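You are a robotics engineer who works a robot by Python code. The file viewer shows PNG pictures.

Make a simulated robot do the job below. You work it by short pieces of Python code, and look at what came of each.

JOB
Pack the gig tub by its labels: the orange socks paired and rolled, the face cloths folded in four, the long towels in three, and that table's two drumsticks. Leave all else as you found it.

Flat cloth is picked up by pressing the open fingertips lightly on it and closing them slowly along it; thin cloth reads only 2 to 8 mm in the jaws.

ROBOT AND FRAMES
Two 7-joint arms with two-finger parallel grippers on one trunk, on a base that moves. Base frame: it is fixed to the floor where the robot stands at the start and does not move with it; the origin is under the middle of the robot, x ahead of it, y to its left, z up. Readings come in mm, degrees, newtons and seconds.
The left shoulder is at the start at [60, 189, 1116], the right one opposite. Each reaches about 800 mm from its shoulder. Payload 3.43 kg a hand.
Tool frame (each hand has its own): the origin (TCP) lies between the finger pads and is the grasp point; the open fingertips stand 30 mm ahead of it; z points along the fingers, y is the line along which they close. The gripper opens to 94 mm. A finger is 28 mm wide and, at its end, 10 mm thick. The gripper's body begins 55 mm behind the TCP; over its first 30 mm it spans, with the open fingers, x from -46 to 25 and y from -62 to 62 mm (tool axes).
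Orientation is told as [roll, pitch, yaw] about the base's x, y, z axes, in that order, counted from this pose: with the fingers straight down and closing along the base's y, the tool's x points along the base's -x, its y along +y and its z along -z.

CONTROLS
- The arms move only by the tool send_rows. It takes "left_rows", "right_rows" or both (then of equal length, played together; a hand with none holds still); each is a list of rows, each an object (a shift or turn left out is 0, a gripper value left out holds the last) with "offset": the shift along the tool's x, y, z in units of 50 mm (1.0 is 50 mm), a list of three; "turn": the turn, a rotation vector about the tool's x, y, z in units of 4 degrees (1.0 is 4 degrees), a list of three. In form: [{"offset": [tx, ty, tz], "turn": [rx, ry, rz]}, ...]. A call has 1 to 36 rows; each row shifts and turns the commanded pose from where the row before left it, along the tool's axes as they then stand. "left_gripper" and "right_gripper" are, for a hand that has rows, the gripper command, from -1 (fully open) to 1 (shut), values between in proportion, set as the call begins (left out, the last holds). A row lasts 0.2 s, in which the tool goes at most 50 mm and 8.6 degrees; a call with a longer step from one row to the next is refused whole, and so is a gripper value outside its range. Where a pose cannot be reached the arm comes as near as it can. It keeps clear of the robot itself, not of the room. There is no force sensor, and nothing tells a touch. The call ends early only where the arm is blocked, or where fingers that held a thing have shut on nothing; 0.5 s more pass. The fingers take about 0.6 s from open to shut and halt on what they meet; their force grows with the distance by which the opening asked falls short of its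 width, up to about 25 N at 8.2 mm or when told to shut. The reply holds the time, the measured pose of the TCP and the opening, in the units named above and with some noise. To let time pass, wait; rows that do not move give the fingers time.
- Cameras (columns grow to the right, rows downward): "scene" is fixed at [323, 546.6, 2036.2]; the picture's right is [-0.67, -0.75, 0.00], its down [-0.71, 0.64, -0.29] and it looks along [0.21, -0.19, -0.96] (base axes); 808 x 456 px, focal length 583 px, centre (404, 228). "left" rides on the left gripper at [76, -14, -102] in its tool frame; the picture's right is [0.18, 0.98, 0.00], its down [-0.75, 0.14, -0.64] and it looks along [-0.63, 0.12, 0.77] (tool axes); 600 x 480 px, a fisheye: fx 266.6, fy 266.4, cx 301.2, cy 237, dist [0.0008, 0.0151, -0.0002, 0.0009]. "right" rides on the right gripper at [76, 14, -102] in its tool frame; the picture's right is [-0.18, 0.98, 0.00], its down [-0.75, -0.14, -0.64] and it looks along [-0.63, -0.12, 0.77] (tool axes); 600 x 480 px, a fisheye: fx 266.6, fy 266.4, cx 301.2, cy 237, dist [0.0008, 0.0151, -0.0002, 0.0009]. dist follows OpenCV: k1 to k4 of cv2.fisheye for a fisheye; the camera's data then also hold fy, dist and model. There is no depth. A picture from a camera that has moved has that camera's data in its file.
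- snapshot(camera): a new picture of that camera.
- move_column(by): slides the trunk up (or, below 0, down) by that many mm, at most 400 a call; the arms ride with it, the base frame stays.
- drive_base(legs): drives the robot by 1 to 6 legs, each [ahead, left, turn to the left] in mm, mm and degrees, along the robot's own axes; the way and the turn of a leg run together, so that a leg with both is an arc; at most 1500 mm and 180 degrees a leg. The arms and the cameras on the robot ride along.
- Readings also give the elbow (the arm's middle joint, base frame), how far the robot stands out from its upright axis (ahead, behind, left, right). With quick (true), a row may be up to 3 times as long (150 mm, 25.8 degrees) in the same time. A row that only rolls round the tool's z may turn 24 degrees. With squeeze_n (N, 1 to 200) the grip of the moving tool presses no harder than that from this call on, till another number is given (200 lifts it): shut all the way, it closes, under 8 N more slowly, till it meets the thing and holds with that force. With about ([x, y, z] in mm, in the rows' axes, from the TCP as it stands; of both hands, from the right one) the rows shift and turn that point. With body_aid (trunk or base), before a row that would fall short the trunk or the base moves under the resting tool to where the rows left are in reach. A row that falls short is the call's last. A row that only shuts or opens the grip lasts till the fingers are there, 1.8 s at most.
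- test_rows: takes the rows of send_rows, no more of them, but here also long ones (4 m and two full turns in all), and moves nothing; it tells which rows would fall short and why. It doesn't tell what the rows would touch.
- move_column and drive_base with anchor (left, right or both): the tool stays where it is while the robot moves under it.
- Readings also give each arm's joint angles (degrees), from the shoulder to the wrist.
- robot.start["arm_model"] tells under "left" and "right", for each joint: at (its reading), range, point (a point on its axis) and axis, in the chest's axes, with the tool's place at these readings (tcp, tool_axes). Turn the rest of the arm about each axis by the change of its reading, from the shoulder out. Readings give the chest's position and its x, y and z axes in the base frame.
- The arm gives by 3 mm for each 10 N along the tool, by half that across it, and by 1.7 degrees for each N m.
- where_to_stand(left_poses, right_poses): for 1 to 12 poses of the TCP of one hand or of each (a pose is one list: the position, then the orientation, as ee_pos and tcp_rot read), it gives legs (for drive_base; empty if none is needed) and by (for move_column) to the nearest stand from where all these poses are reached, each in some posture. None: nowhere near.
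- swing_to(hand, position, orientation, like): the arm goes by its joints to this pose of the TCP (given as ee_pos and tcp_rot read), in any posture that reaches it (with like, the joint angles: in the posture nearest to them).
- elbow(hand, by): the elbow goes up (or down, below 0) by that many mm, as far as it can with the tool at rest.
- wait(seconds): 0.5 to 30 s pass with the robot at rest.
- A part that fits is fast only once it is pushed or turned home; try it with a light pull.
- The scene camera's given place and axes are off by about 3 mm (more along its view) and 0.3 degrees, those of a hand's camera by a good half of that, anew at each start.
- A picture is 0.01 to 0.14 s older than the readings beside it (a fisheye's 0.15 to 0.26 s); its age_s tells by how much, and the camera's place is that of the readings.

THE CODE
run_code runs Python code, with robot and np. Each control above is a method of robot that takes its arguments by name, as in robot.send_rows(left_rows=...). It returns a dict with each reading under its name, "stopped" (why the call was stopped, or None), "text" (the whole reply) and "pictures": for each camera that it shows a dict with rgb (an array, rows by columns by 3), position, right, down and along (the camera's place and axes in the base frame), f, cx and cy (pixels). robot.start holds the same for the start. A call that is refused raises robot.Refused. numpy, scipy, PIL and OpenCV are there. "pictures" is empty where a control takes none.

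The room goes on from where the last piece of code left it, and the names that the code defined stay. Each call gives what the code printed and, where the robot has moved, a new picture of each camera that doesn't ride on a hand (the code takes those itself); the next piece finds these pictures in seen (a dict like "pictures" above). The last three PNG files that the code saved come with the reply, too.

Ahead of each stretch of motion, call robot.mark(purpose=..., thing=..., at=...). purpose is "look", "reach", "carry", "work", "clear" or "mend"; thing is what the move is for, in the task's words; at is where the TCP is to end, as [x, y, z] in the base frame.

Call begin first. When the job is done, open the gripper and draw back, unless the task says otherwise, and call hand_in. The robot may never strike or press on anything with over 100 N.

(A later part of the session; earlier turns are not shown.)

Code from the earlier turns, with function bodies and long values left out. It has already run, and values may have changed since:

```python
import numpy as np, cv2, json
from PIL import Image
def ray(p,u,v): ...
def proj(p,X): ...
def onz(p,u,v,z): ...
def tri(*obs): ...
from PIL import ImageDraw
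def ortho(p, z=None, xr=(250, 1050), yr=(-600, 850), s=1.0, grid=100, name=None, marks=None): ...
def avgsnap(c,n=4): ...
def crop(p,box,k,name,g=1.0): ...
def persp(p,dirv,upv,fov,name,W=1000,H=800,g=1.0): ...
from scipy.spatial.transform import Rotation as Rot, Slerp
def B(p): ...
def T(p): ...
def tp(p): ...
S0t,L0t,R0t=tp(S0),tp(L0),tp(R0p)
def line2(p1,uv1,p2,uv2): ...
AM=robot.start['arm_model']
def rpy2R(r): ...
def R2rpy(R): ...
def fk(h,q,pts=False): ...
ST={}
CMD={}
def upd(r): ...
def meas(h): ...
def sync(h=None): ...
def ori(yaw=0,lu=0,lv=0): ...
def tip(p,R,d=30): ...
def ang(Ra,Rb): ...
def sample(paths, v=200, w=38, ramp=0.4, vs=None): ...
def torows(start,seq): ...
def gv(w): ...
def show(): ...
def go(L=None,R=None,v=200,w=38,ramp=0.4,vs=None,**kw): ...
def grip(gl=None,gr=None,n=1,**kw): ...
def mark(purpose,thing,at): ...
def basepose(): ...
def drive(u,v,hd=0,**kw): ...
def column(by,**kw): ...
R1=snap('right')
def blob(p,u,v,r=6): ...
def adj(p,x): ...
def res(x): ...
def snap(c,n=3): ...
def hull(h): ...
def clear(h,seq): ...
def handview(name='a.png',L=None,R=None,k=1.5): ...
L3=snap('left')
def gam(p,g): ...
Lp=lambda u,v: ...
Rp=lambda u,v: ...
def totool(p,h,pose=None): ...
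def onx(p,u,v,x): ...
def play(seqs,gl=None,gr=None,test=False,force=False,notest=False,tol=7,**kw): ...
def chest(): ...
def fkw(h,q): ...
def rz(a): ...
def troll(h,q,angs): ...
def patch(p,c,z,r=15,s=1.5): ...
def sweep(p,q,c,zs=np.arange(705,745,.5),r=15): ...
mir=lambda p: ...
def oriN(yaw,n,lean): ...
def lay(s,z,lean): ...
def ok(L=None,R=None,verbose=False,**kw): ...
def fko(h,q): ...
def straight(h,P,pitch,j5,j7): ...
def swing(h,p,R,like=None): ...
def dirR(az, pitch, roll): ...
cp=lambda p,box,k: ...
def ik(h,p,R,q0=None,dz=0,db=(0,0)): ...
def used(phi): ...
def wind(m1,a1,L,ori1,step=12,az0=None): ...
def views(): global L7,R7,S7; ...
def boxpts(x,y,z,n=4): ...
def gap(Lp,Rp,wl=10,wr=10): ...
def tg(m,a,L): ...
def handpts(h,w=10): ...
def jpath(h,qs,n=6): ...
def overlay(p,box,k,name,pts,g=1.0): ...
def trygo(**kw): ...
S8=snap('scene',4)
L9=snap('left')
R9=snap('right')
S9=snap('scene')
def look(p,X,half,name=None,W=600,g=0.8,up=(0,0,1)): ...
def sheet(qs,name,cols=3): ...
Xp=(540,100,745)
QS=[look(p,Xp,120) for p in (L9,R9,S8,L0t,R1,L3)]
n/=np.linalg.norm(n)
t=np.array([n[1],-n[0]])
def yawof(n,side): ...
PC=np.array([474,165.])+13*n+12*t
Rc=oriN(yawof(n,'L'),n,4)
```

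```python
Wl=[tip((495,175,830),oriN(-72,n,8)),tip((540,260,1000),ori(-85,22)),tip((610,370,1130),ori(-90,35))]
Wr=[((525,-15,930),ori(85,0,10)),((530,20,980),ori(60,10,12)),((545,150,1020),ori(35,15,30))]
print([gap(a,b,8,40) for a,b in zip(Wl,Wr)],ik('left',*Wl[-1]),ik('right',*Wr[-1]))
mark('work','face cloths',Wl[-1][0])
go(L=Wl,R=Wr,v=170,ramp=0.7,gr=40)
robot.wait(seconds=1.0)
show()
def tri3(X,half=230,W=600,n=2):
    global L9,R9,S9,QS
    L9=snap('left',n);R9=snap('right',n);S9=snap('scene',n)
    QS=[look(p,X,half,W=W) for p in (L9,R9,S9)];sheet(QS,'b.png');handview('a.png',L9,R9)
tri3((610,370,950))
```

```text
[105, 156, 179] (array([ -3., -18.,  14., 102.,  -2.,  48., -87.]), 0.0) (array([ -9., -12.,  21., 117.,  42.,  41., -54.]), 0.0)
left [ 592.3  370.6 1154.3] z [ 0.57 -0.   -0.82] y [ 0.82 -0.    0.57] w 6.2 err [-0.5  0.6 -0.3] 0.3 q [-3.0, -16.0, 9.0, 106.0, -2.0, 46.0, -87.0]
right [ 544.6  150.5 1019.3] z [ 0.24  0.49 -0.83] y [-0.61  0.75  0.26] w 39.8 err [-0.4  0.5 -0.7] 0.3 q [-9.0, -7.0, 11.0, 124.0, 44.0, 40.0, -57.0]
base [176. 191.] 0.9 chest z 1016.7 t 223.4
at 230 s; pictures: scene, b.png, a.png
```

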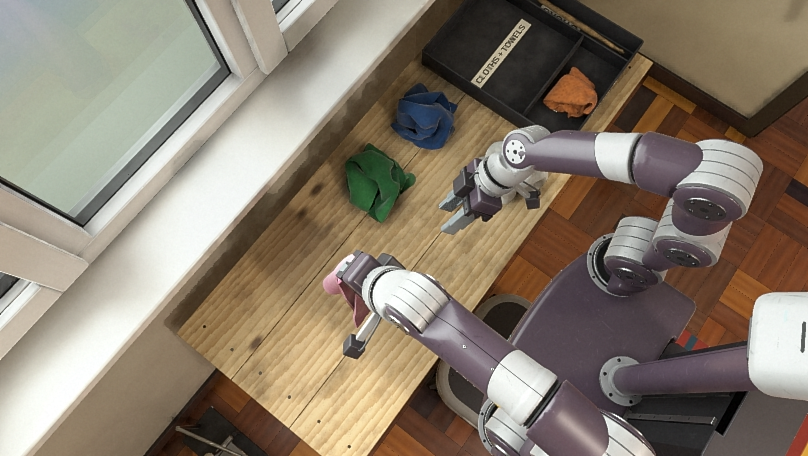

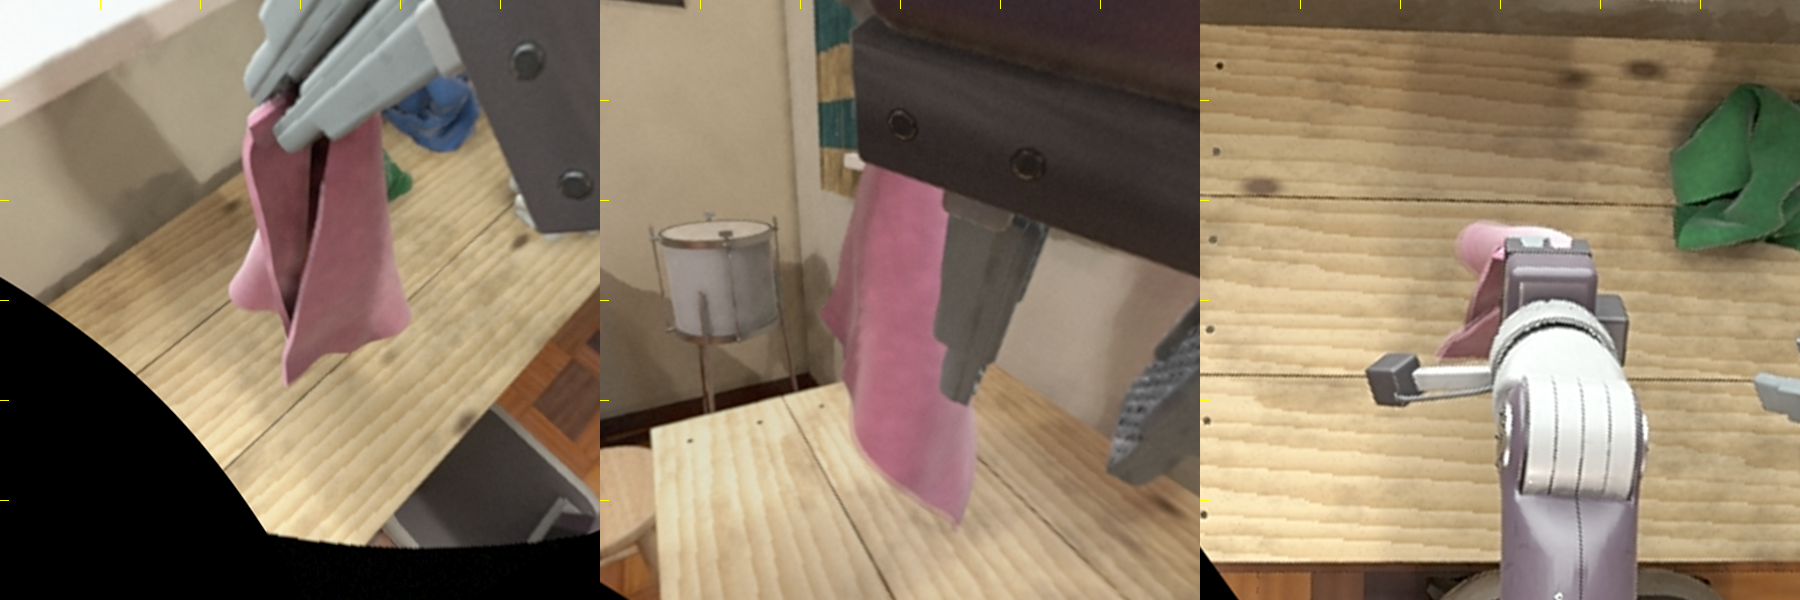

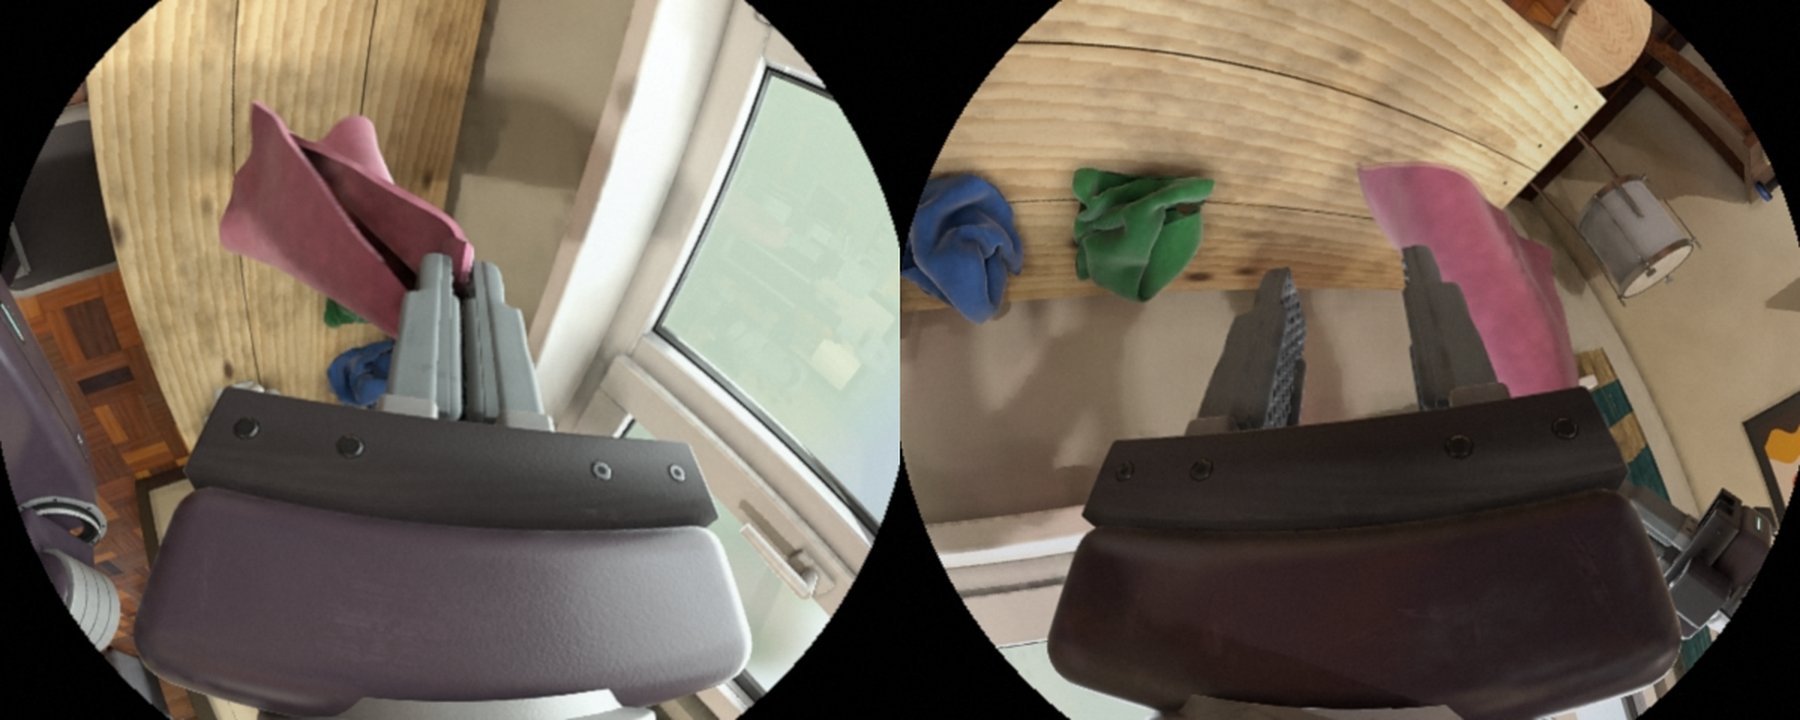

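```python
show()
import inspect
```

```text
left [ 592.3  370.6 1154.3] z [ 0.57 -0.   -0.82] y [ 0.82 -0.    0.57] w 6.2 err [-0.5  0.6 -0.3] 0.3 q [-3.0, -16.0, 9.0, 106.0, -2.0, 46.0, -87.0]
right [ 544.6  150.5 1019.3] z [ 0.24  0.49 -0.83] y [-0.61  0.75  0.26] w 39.8 err [-0.4  0.5 -0.7] 0.3 q [-9.0, -7.0, 11.0, 124.0, 44.0, 40.0, -57.0]
base [176. 191.] 0.9 chest z 1016.7 t 223.4
at 230 s; pictures: none, as the robot has not moved
```

```python
tri3((610,370,950))
Image.fromarray(gam(S9,0.8)['rgb'] if isinstance(gam(S9,0.8),dict) else gam(S9,0.8)).resize((1616,912),Image.LANCZOS).save('c.png')
```

```text
at 230 s; pictures: b.png, a.png, c.png
```

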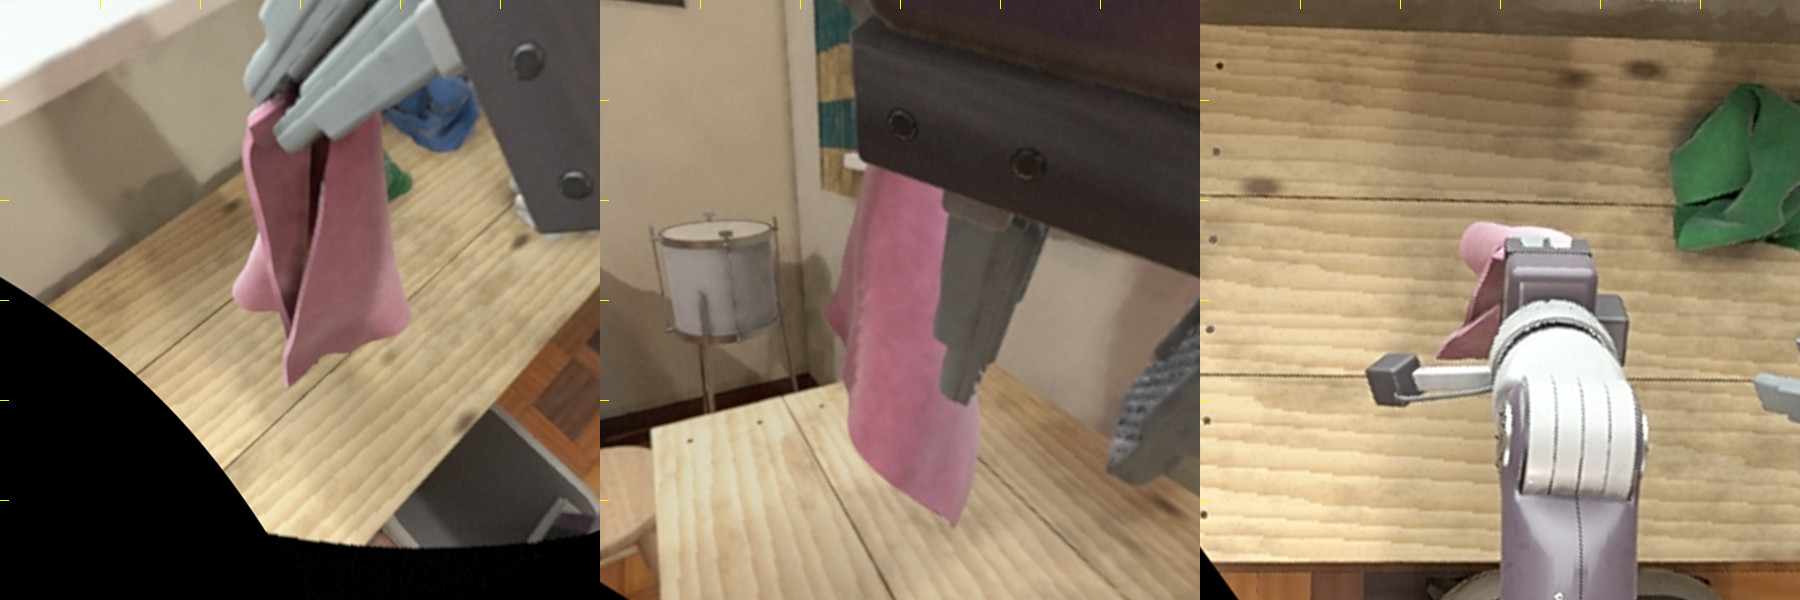

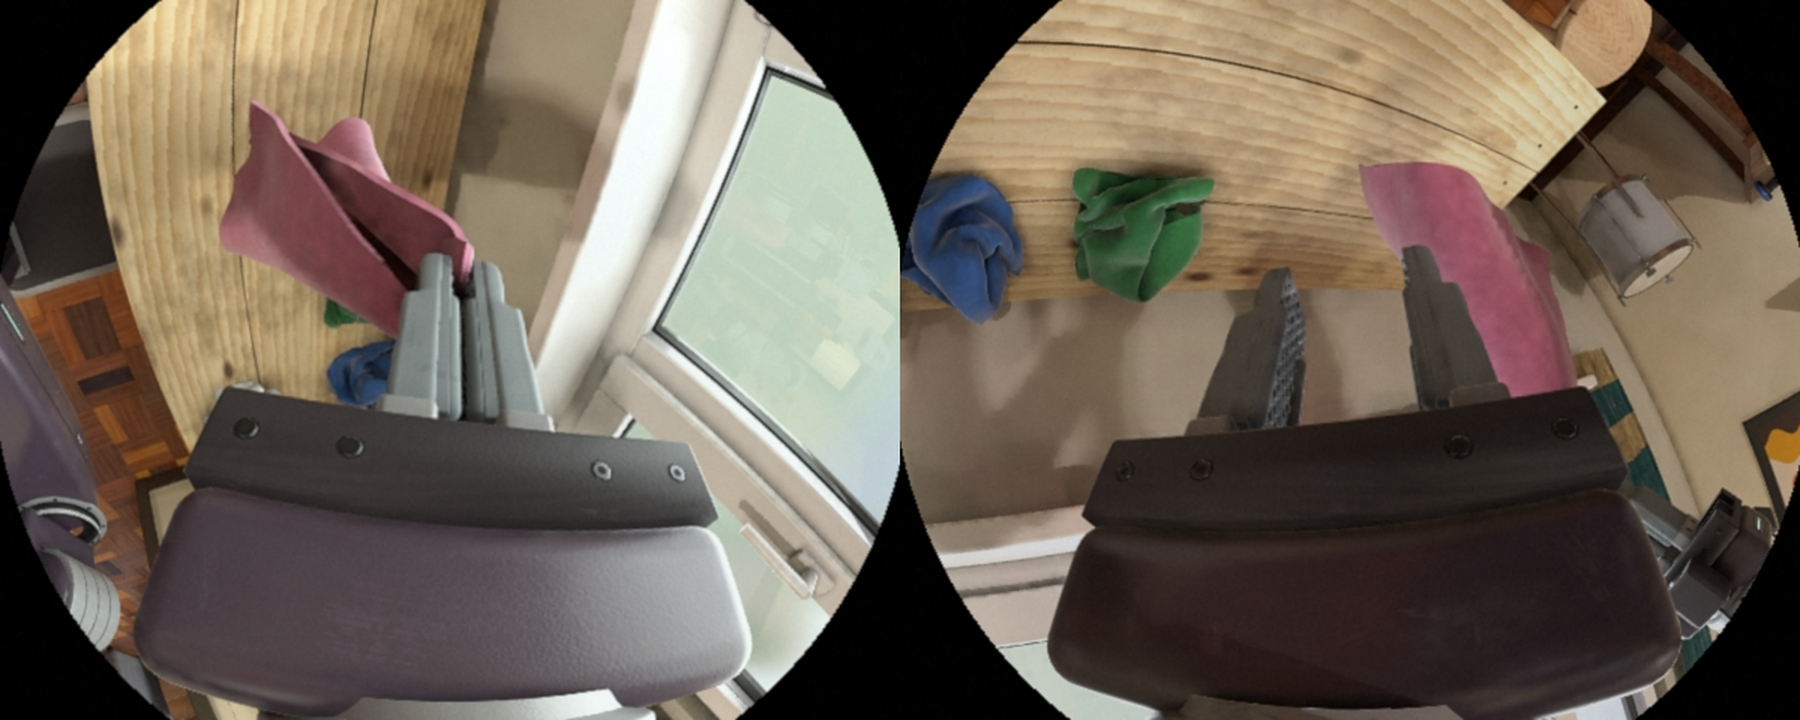

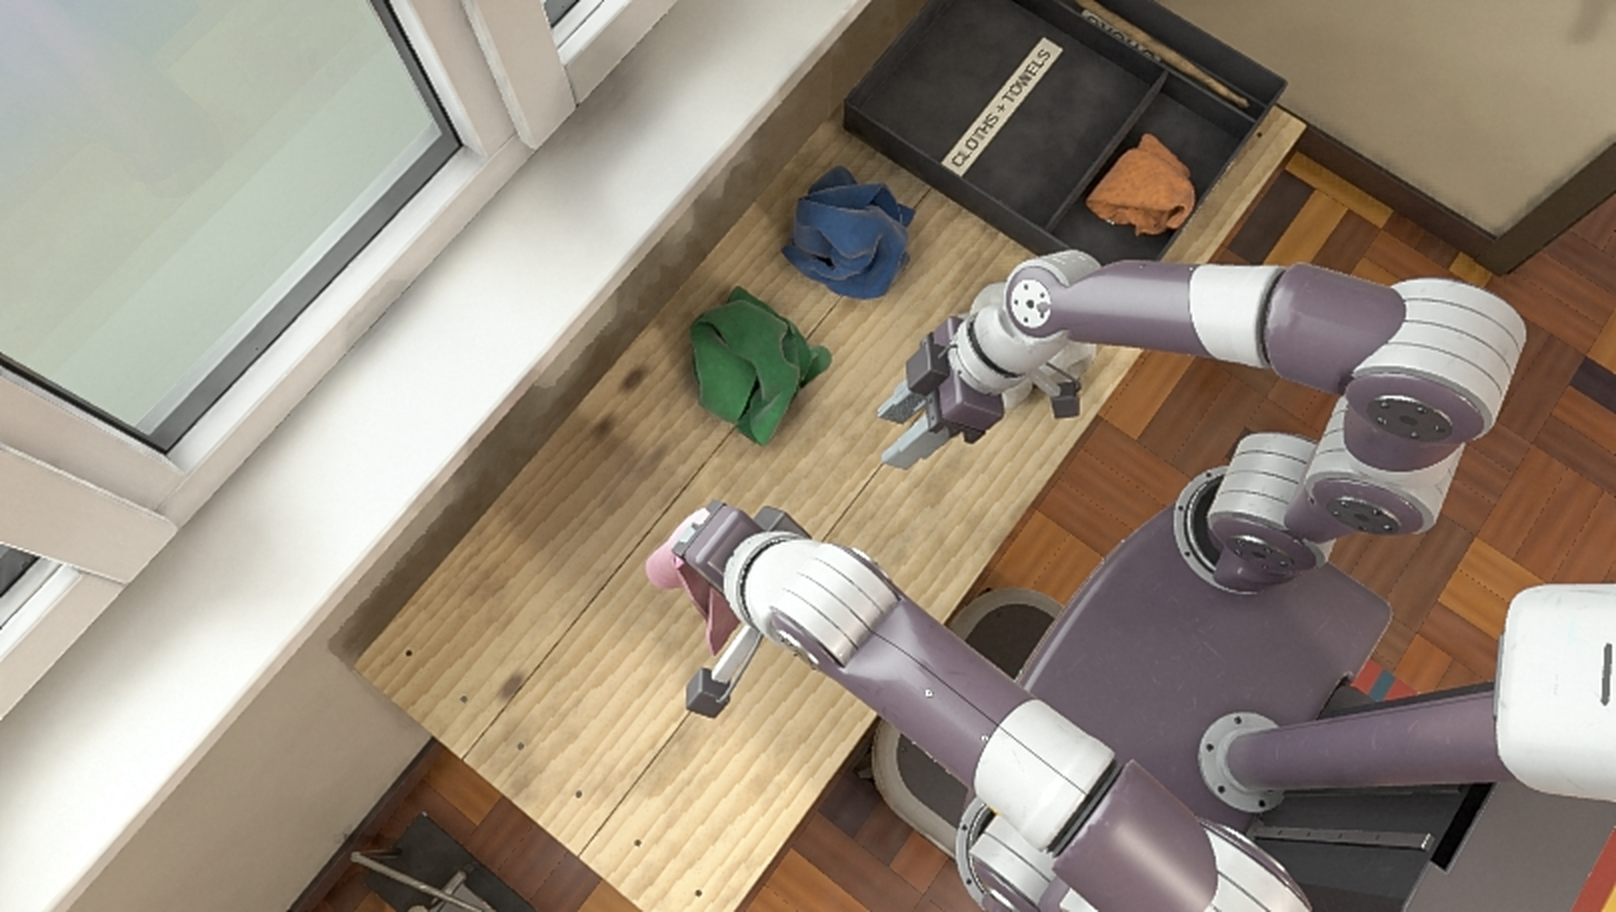

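```python
print(tri((QS[0],288,387),(QS[1],224,312),(QS[2],236,358)))
print(tri((QS[0],288,387),(QS[2],236,358)))
print(tri((QS[0],288,387),(QS[1],224,312)))
print(tri((QS[0],288,387),(QS[1],238,340)))
C=tri((QS[0],288,387),(QS[2],236,358))[0]
print(proj(QS[1],C))
Q2=[look(p,(580,410,930),130,W=800) for p in (L9,R9,S9)];sheet(Q2,'b.png')
tipL=meas('left')[0]+meas('left')[1][:,2]*30;print(tipL,np.linalg.norm(C-tipL))
for z in (780,800,820): print(onz(QS[1],355,524,z))
```

```text
(array([567. , 418.5, 931.7]), [2.1, 2.1, 0.7])
(array([568.2, 418.2, 931. ]), [1.2, 1.2])
(array([567.2, 419.2, 931.4]), [2.1, 2.1])
(array([574. , 415.9, 905. ]), [0.8, 0.8])
[228.06070335 312.02878487]
[ 609.45141442  370.51249364 1129.66552373] 208.43168610398155
[624.72057071 305.00735348 780.        ]
[612.99560158 289.2557003  800.        ]
[601.27063244 273.50404713 820.        ]
at 230 s; pictures: none, as the robot has not moved
```

View b.png

```text
The path b.png is not an absolute path, it should start with `/`. Maybe you meant /b.png?
```

```python
import os;print(os.getcwd())
Q2=[look(p,(590,400,930),150,W=660) for p in (L9,R9,S9)];sheet(Q2,'c.png')
```

```text
/workdir/runs/start0
at 230 s; pictures: c.png
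```

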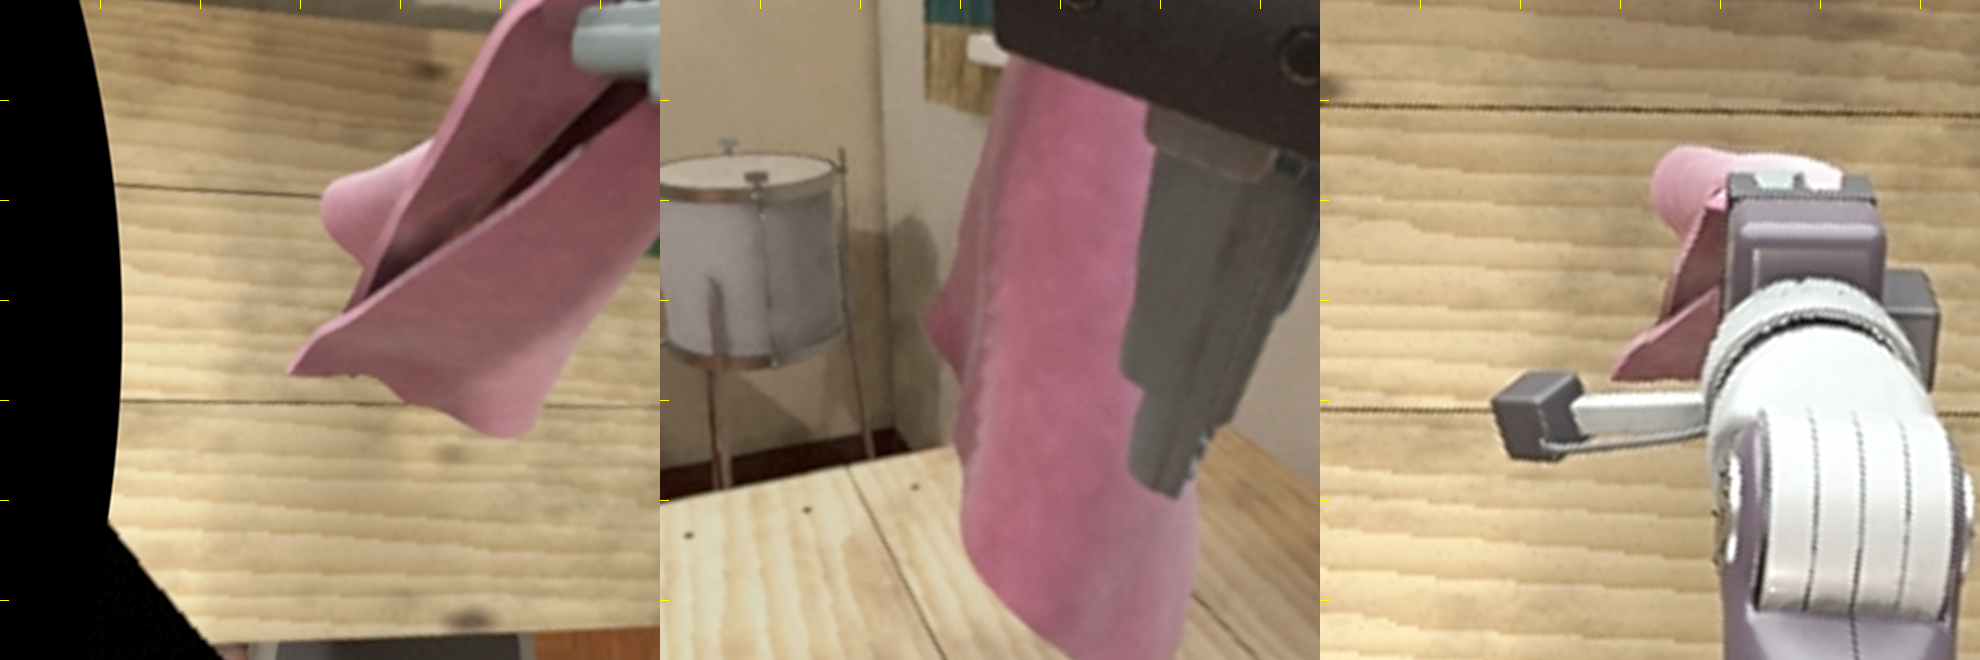

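```python
Q2=look(L9,tipL+np.array([0,0,-20]),70,W=900,name='c.png')
print(AM['right']['range'],AM['left']['range'])
print(chest())
for k in ST: 
    if 'elbow' in k: print(k,T(ST[k]))
print([np.round(x) for x in AM['right']['point']])
```

```text
[[-129.0, 129.0], [-18.0, 155.0], [-26.0, 95.0], [2.0, 147.0], [-164.0, 164.0], [-115.0, 55.0], [-172.0, 172.0]] [[-129.0, 129.0], [-18.0, 155.0], [-26.0, 95.0], [2.0, 147.0], [-164.0, 164.0], [-115.0, 55.0], [-172.0, 172.0]]
(array([ 175.16644174,  192.99556391, 1016.7       ]), array([[ 9.99986016e-01, -9.99840502e-03,  6.45586745e-04],
       [ 9.99840502e-03,  9.99986016e-01,  1.82257386e-04],
       [-6.00000000e-04, -1.00000000e-04,  1.00000000e+00]]))
left_elbow [ 202.49498826  383.75355337 1330.9       ]
right_elbow [ 263.23644909    8.93262955 1331.        ]
[array([  49., -190., -101.]), array([  48., -190.,   -1.]), array([  82., -159.,  151.]), array([172., -81., 261.]), array([234., -29., 215.]), array([320.,  44.,  70.]), array([322.,  44.,  -0.])]
at 230 s; pictures: c.png
```

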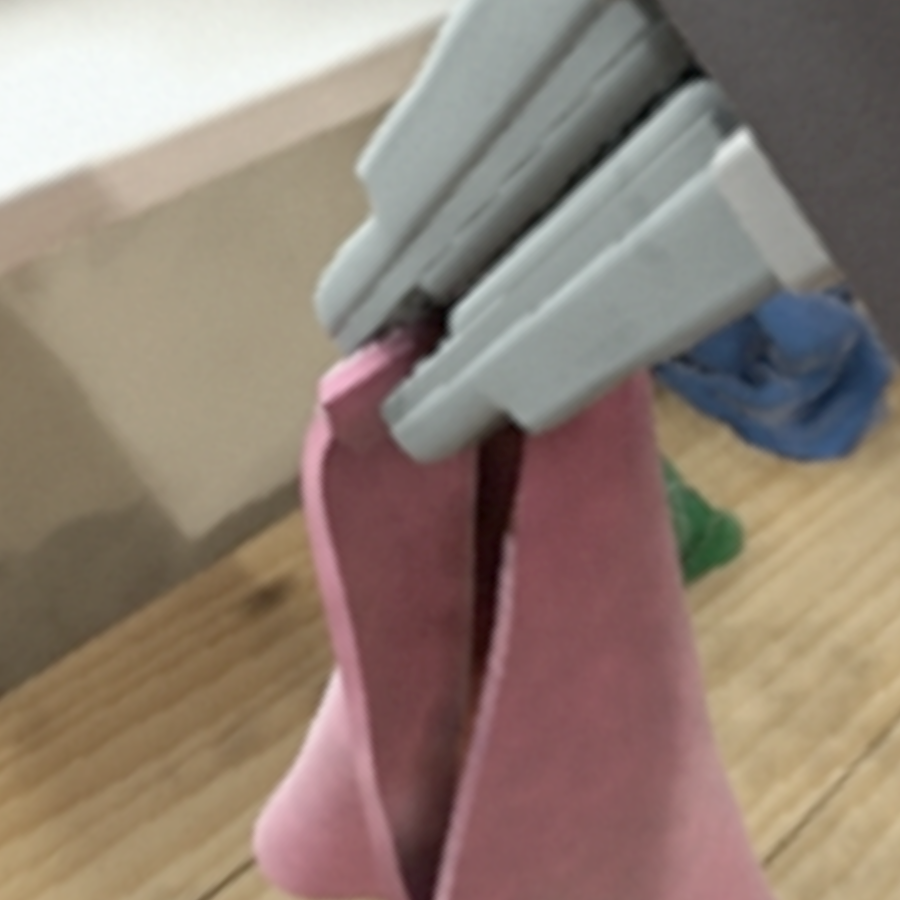

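```python
for yaw,A_ in ((20,(720,300,1120)),(35,(700,300,1120)),(35,(730,320,1120))):
    Lp=tip(A_,ori(yaw,35,0));print('L',yaw,A_,ik('left',*Lp))
    d=rz(yaw+90)@np.array([567-609,418-370,931-1130.]);Bc=np.array(A_)+d;az=yaw+90+90-180
    for pitch in (15,25):
        Rr=dirR(az,pitch,0)
        for back in (-20,60):
            Rp=tip(Bc-Rr[:,2]*back,Rr)
            print('  R',az,pitch,back,Bc.round(),ik('right',*Rp,q0=[-9,-7,11,124,-20,-40,0]),gap(Lp,Rp,6,40))
```

```text
L 20 (720, 300, 1120) (array([-14.,   6.,   9.,  84., -10.,  48.,  37.]), 0.0)
  R 20 15 -20 [689. 244. 921.] (array([-33.,  24.,  27., 115.,  15., -62.,  -3.]), 0.0) 158
  R 20 15 60 [689. 244. 921.] (array([-37.,  11.,  33., 129.,  18., -68.,  -2.]), 0.0) 167
  R 20 25 -20 [689. 244. 921.] (array([-32.,  22.,  22., 116.,  16., -45.,  -6.]), 0.0) 143
  R 20 25 60 [689. 244. 921.] (array([-36.,   8.,  23., 131.,  20., -47.,  -7.]), 0.0) 135
L 35 (700, 300, 1120) (array([-14.,   1.,  10.,  88., -10.,  47.,  54.]), 0.0)
  R 35 15 -20 [685. 238. 921.] (array([-22.,  23.,  29., 116., -14., -62.,   3.]), 0.0) 158
  R 35 15 60 [685. 238. 921.] (array([-18.,   9.,  35., 130., -18., -68.,   2.]), 0.0) 178
  R 35 25 -20 [685. 238. 921.] (array([-22.,  20.,  23., 117., -15., -46.,   6.]), 0.0) 143
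  R 35 25 60 [685. 238. 921.] (array([-19.,   6.,  25., 132., -19., -47.,   7.]), 0.0) 148
L 35 (730, 320, 1120) (array([-10.,   7.,   8.,  83.,  -7.,  48.,  48.]), 0.0)
  R 35 15 -20 [715. 258. 921.] (array([-23.,  28.,  25., 110., -13., -58.,   4.]), 0.0) 158
  R 35 15 60 [715. 258. 921.] (array([-20.,  14.,  31., 124., -16., -64.,   3.]), 0.0) 178
  R 35 25 -20 [715. 258. 921.] (array([-23.,  26.,  20., 110., -15., -41.,   7.]), 0.0) 143
  R 35 25 60 [715. 258. 921.] (array([-21.,  11.,  23., 125., -18., -44.,   8.]), 0.0) 148
at 230 s; pictures: none, as the robot has not moved
```

```python
yaw=30;A_=np.array([715,310,1120.])
Lp=tip(A_,ori(yaw,35,0));Bc=A_+rz(yaw+90)@np.array([567-609,418-370,931-1130.])
Rr=dirR(yaw,18,0);Rp=tip(Bc-Rr[:,2]*80,Rr)
qR,e=ik('right',*Rp,q0=[-9,-7,11,124,-20,-40,0]);print(qR,e,Bc)
n=8
pr=jpath('right',[qR],n);pr[-1]=Rp
L0=CMD['left'];sl=Slerp([0,1],Rot.from_matrix([L0[1],Lp[1]]))
tl0=L0[0]+L0[1][:,2]*30
pl=[tip(tl0+(A_-tl0)*t,ori(-90+(yaw+90)*t,35,0)) for t in np.linspace(0,1,n+1)[1:]]
for a,b in zip(pl,pr): print((a[0]+a[1][:,2]*30).round(),(b[0]+b[1][:,2]*30).round(),gap(a,b,6,40))
print(ok(pl,pr,verbose=True))
```

```text
[-25.   5.  32. 133.  -5. -62.   1.] 0.0 [694.43078062 249.62693304 921.        ]
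[ 623.  362. 1129.] [574. 142. 962.] 188
[ 636.  355. 1128.] [596. 124. 940.] 185
[ 649.  347. 1126.] [616. 114. 928.] 191
[ 662.  340. 1125.] [633. 115. 923.] 195
[ 676.  332. 1124.] [645. 127. 924.] 189
[ 689.  325. 1122.] [650. 149. 929.] 188
[ 702.  318. 1121.] [644. 178. 938.] 169
[ 715.  310. 1120.] [629. 212. 946.] 165
True
at 230 s; pictures: scene
```

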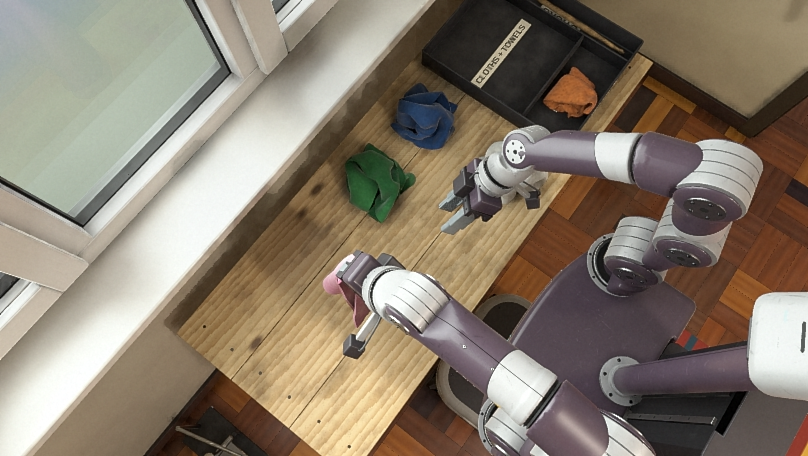

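```python
mark('reach','face cloths',Rp[0])
go(L=pl,R=pr,v=200,w=38,gr=36)
robot.wait(seconds=0.6)
show()
tri3(Bc,half=130)
```

```text
left [ 697.6  310.2 1144.2] z [ 0.57 -0.   -0.82] y [-0.41  0.87 -0.29] w 4.0 err [-0.2  0.2 -0.4] 0.1 q [-12.0, 6.0, 4.0, 88.0, -9.0, 48.0, 46.0]
right [604.  197.8 954.4] z [ 0.82  0.48 -0.31] y [-0.5   0.87 -0.  ] w 35.8 err [ 0.1  0.5 -0.6] 0.2 q [-25.0, -4.0, 44.0, 126.0, -5.0, -57.0, 1.0]
base [176. 191.] 0.9 chest z 1010.2 t 234.8
at 241 s; pictures: scene, b.png, a.png
```

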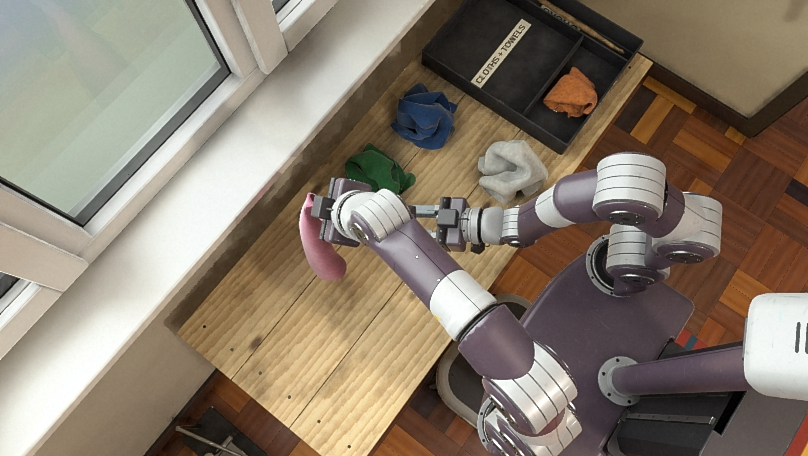

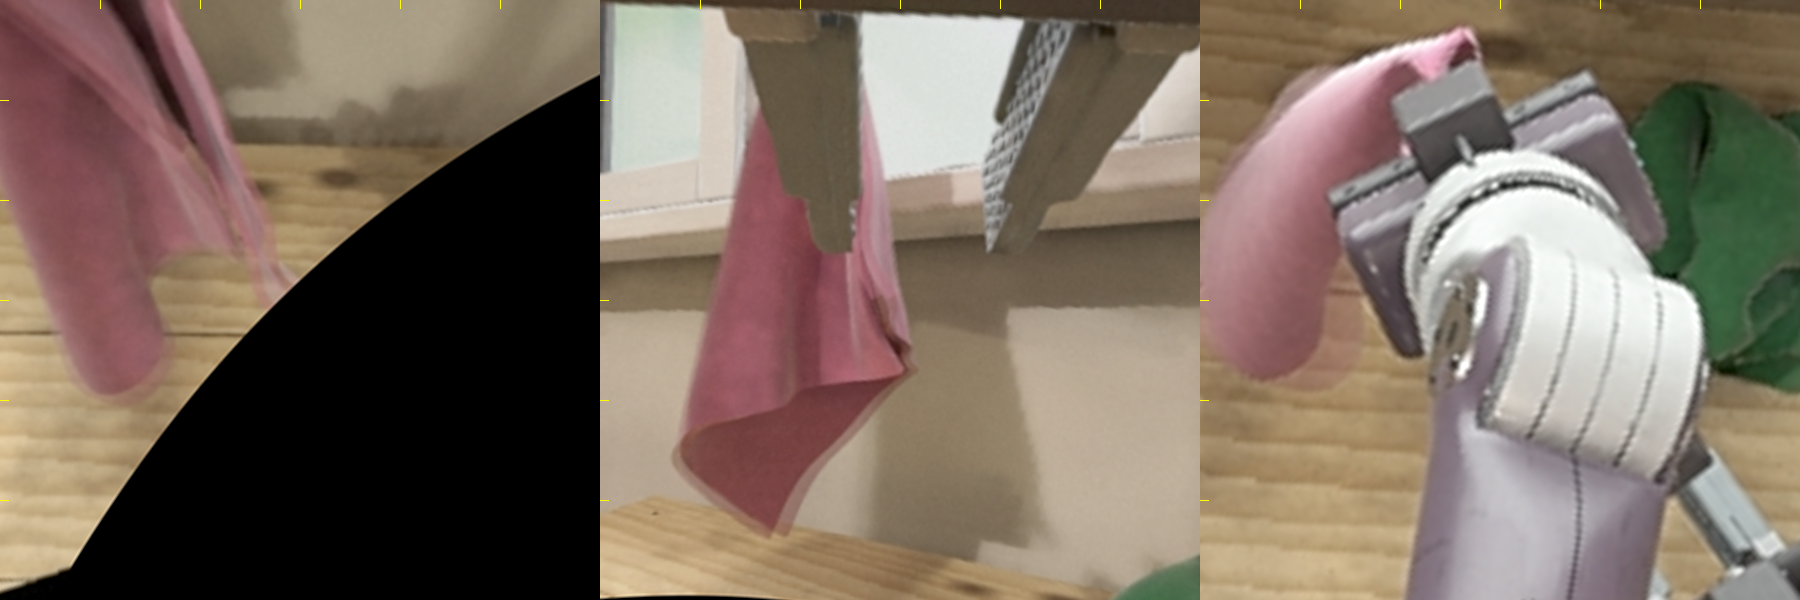

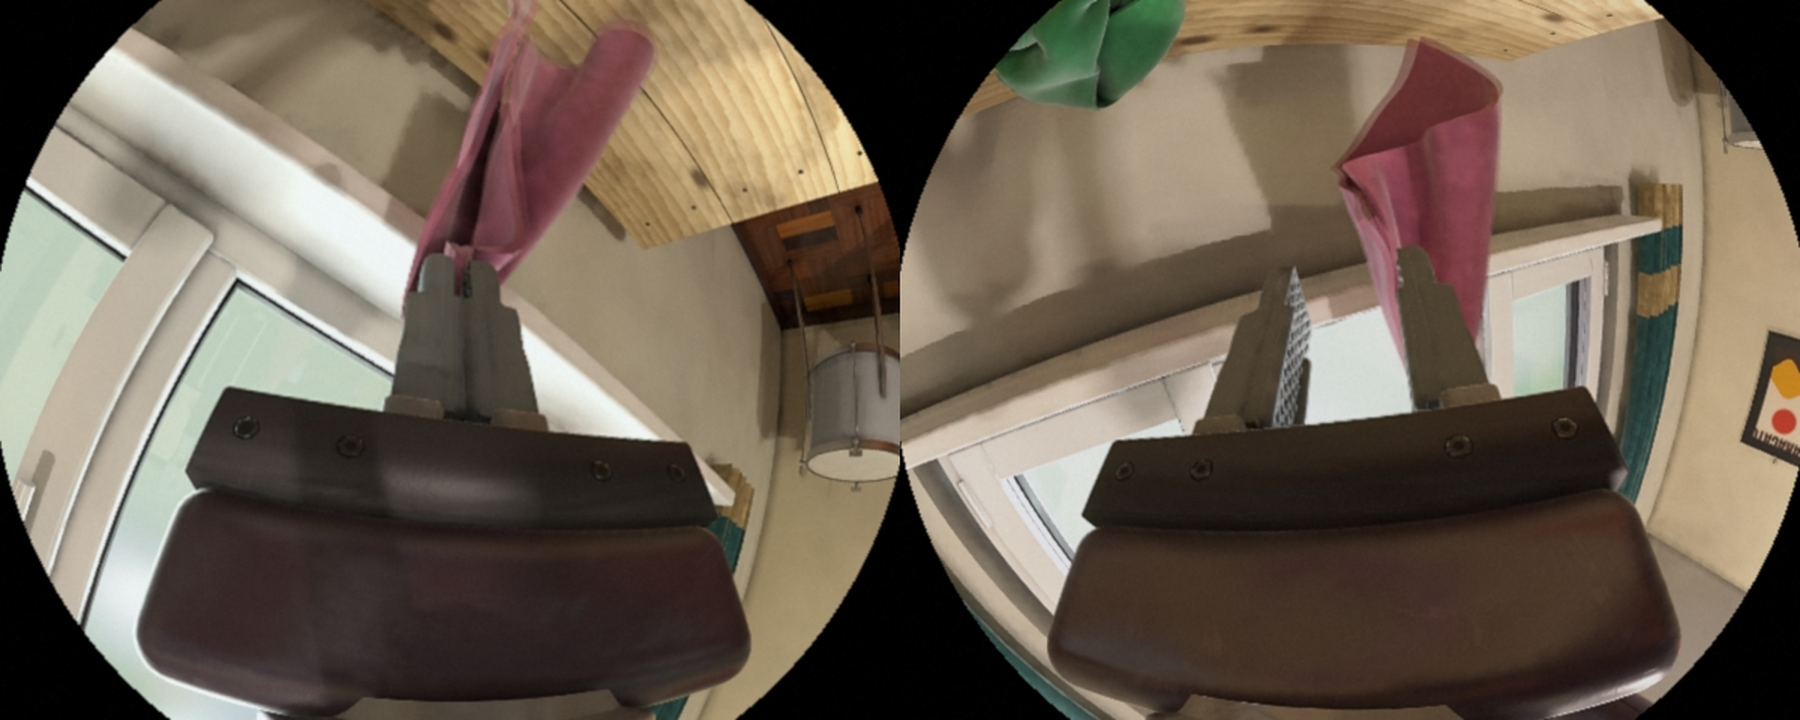

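```python
robot.wait(seconds=3)
tri3((735,280,910),half=130,n=2)
show()
```

```text
left [ 697.6  310.2 1144.2] z [ 0.57 -0.   -0.82] y [-0.41  0.87 -0.29] w 4.0 err [-0.2  0.2 -0.4] 0.1 q [-12.0, 6.0, 4.0, 88.0, -9.0, 48.0, 46.0]
right [604.  197.8 954.4] z [ 0.82  0.48 -0.31] y [-0.5   0.87 -0.  ] w 35.8 err [ 0.1  0.5 -0.6] 0.2 q [-25.0, -4.0, 44.0, 126.0, -5.0, -57.0, 1.0]
base [176. 191.] 0.9 chest z 1010.2 t 234.8
at 245 s; pictures: scene, b.png, a.png
```

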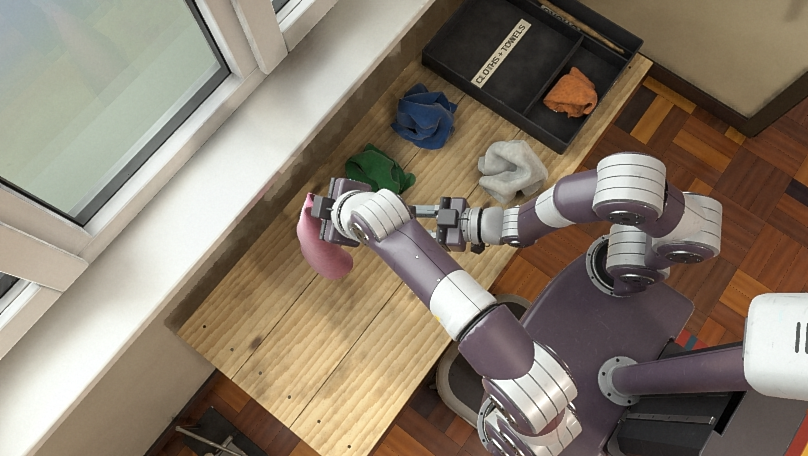

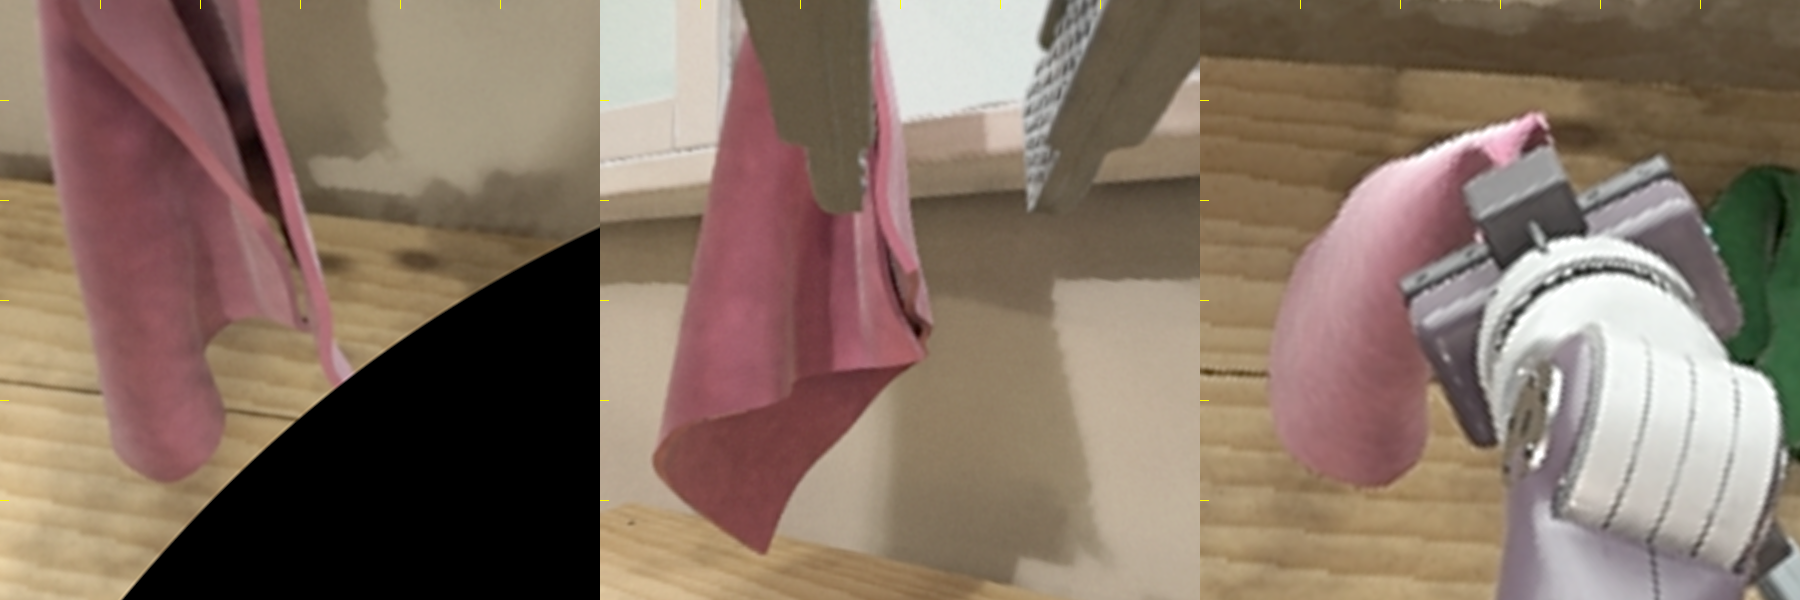

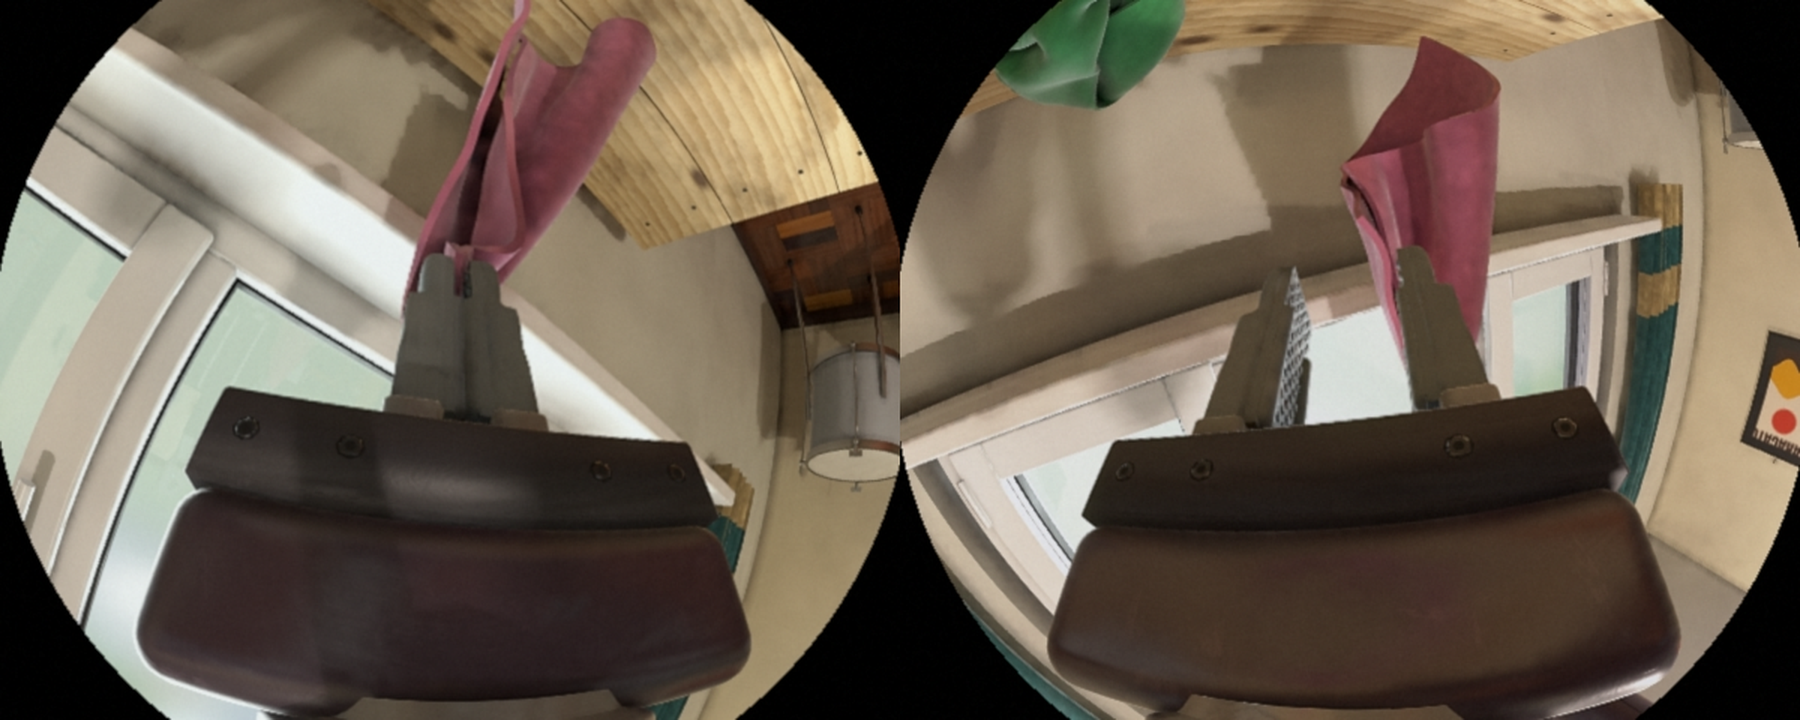

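```python
print('D',tri((QS[0],308,326),(QS[1],322,360)))
print('D',tri((QS[0],308,326),(QS[1],326,355)))
print('B?',tri((QS[0],335,385),(QS[1],312,272)))
print('B?',tri((QS[0],325,350),(QS[1],300,255)))
print('C?',tri((QS[2],110,240),(QS[1],165,552)))
print('fold',tri((QS[0],165,478),(QS[1],65,440),(QS[2],160,480)))
X=(715,265,925)
Q2=[look(p,X,60,W=660) for p in (L9,R9,S9)];sheet(Q2,'c.png')
print(L9['position'],R9['position'])
```

```text
D (array([737. , 273.7, 883.6]), [3.0, 3.0])
D (array([736.5, 272.6, 885.7]), [4.1, 4.1])
B? (array([696.2, 257.6, 920.1]), [3.2, 3.2])
B? (array([706.2, 265.3, 927.4]), [0.8, 0.8])
C? (array([780.1, 365.3, 776.7]), [22.8, 22.8])
fold (array([661.4, 334.4, 858.8]), [2.6, 4.6, 2.7])
[ 591.52801723  260.16697491 1195.4       ] [491.56072815 148.11421451 913.2       ]
at 245 s; pictures: c.png
```

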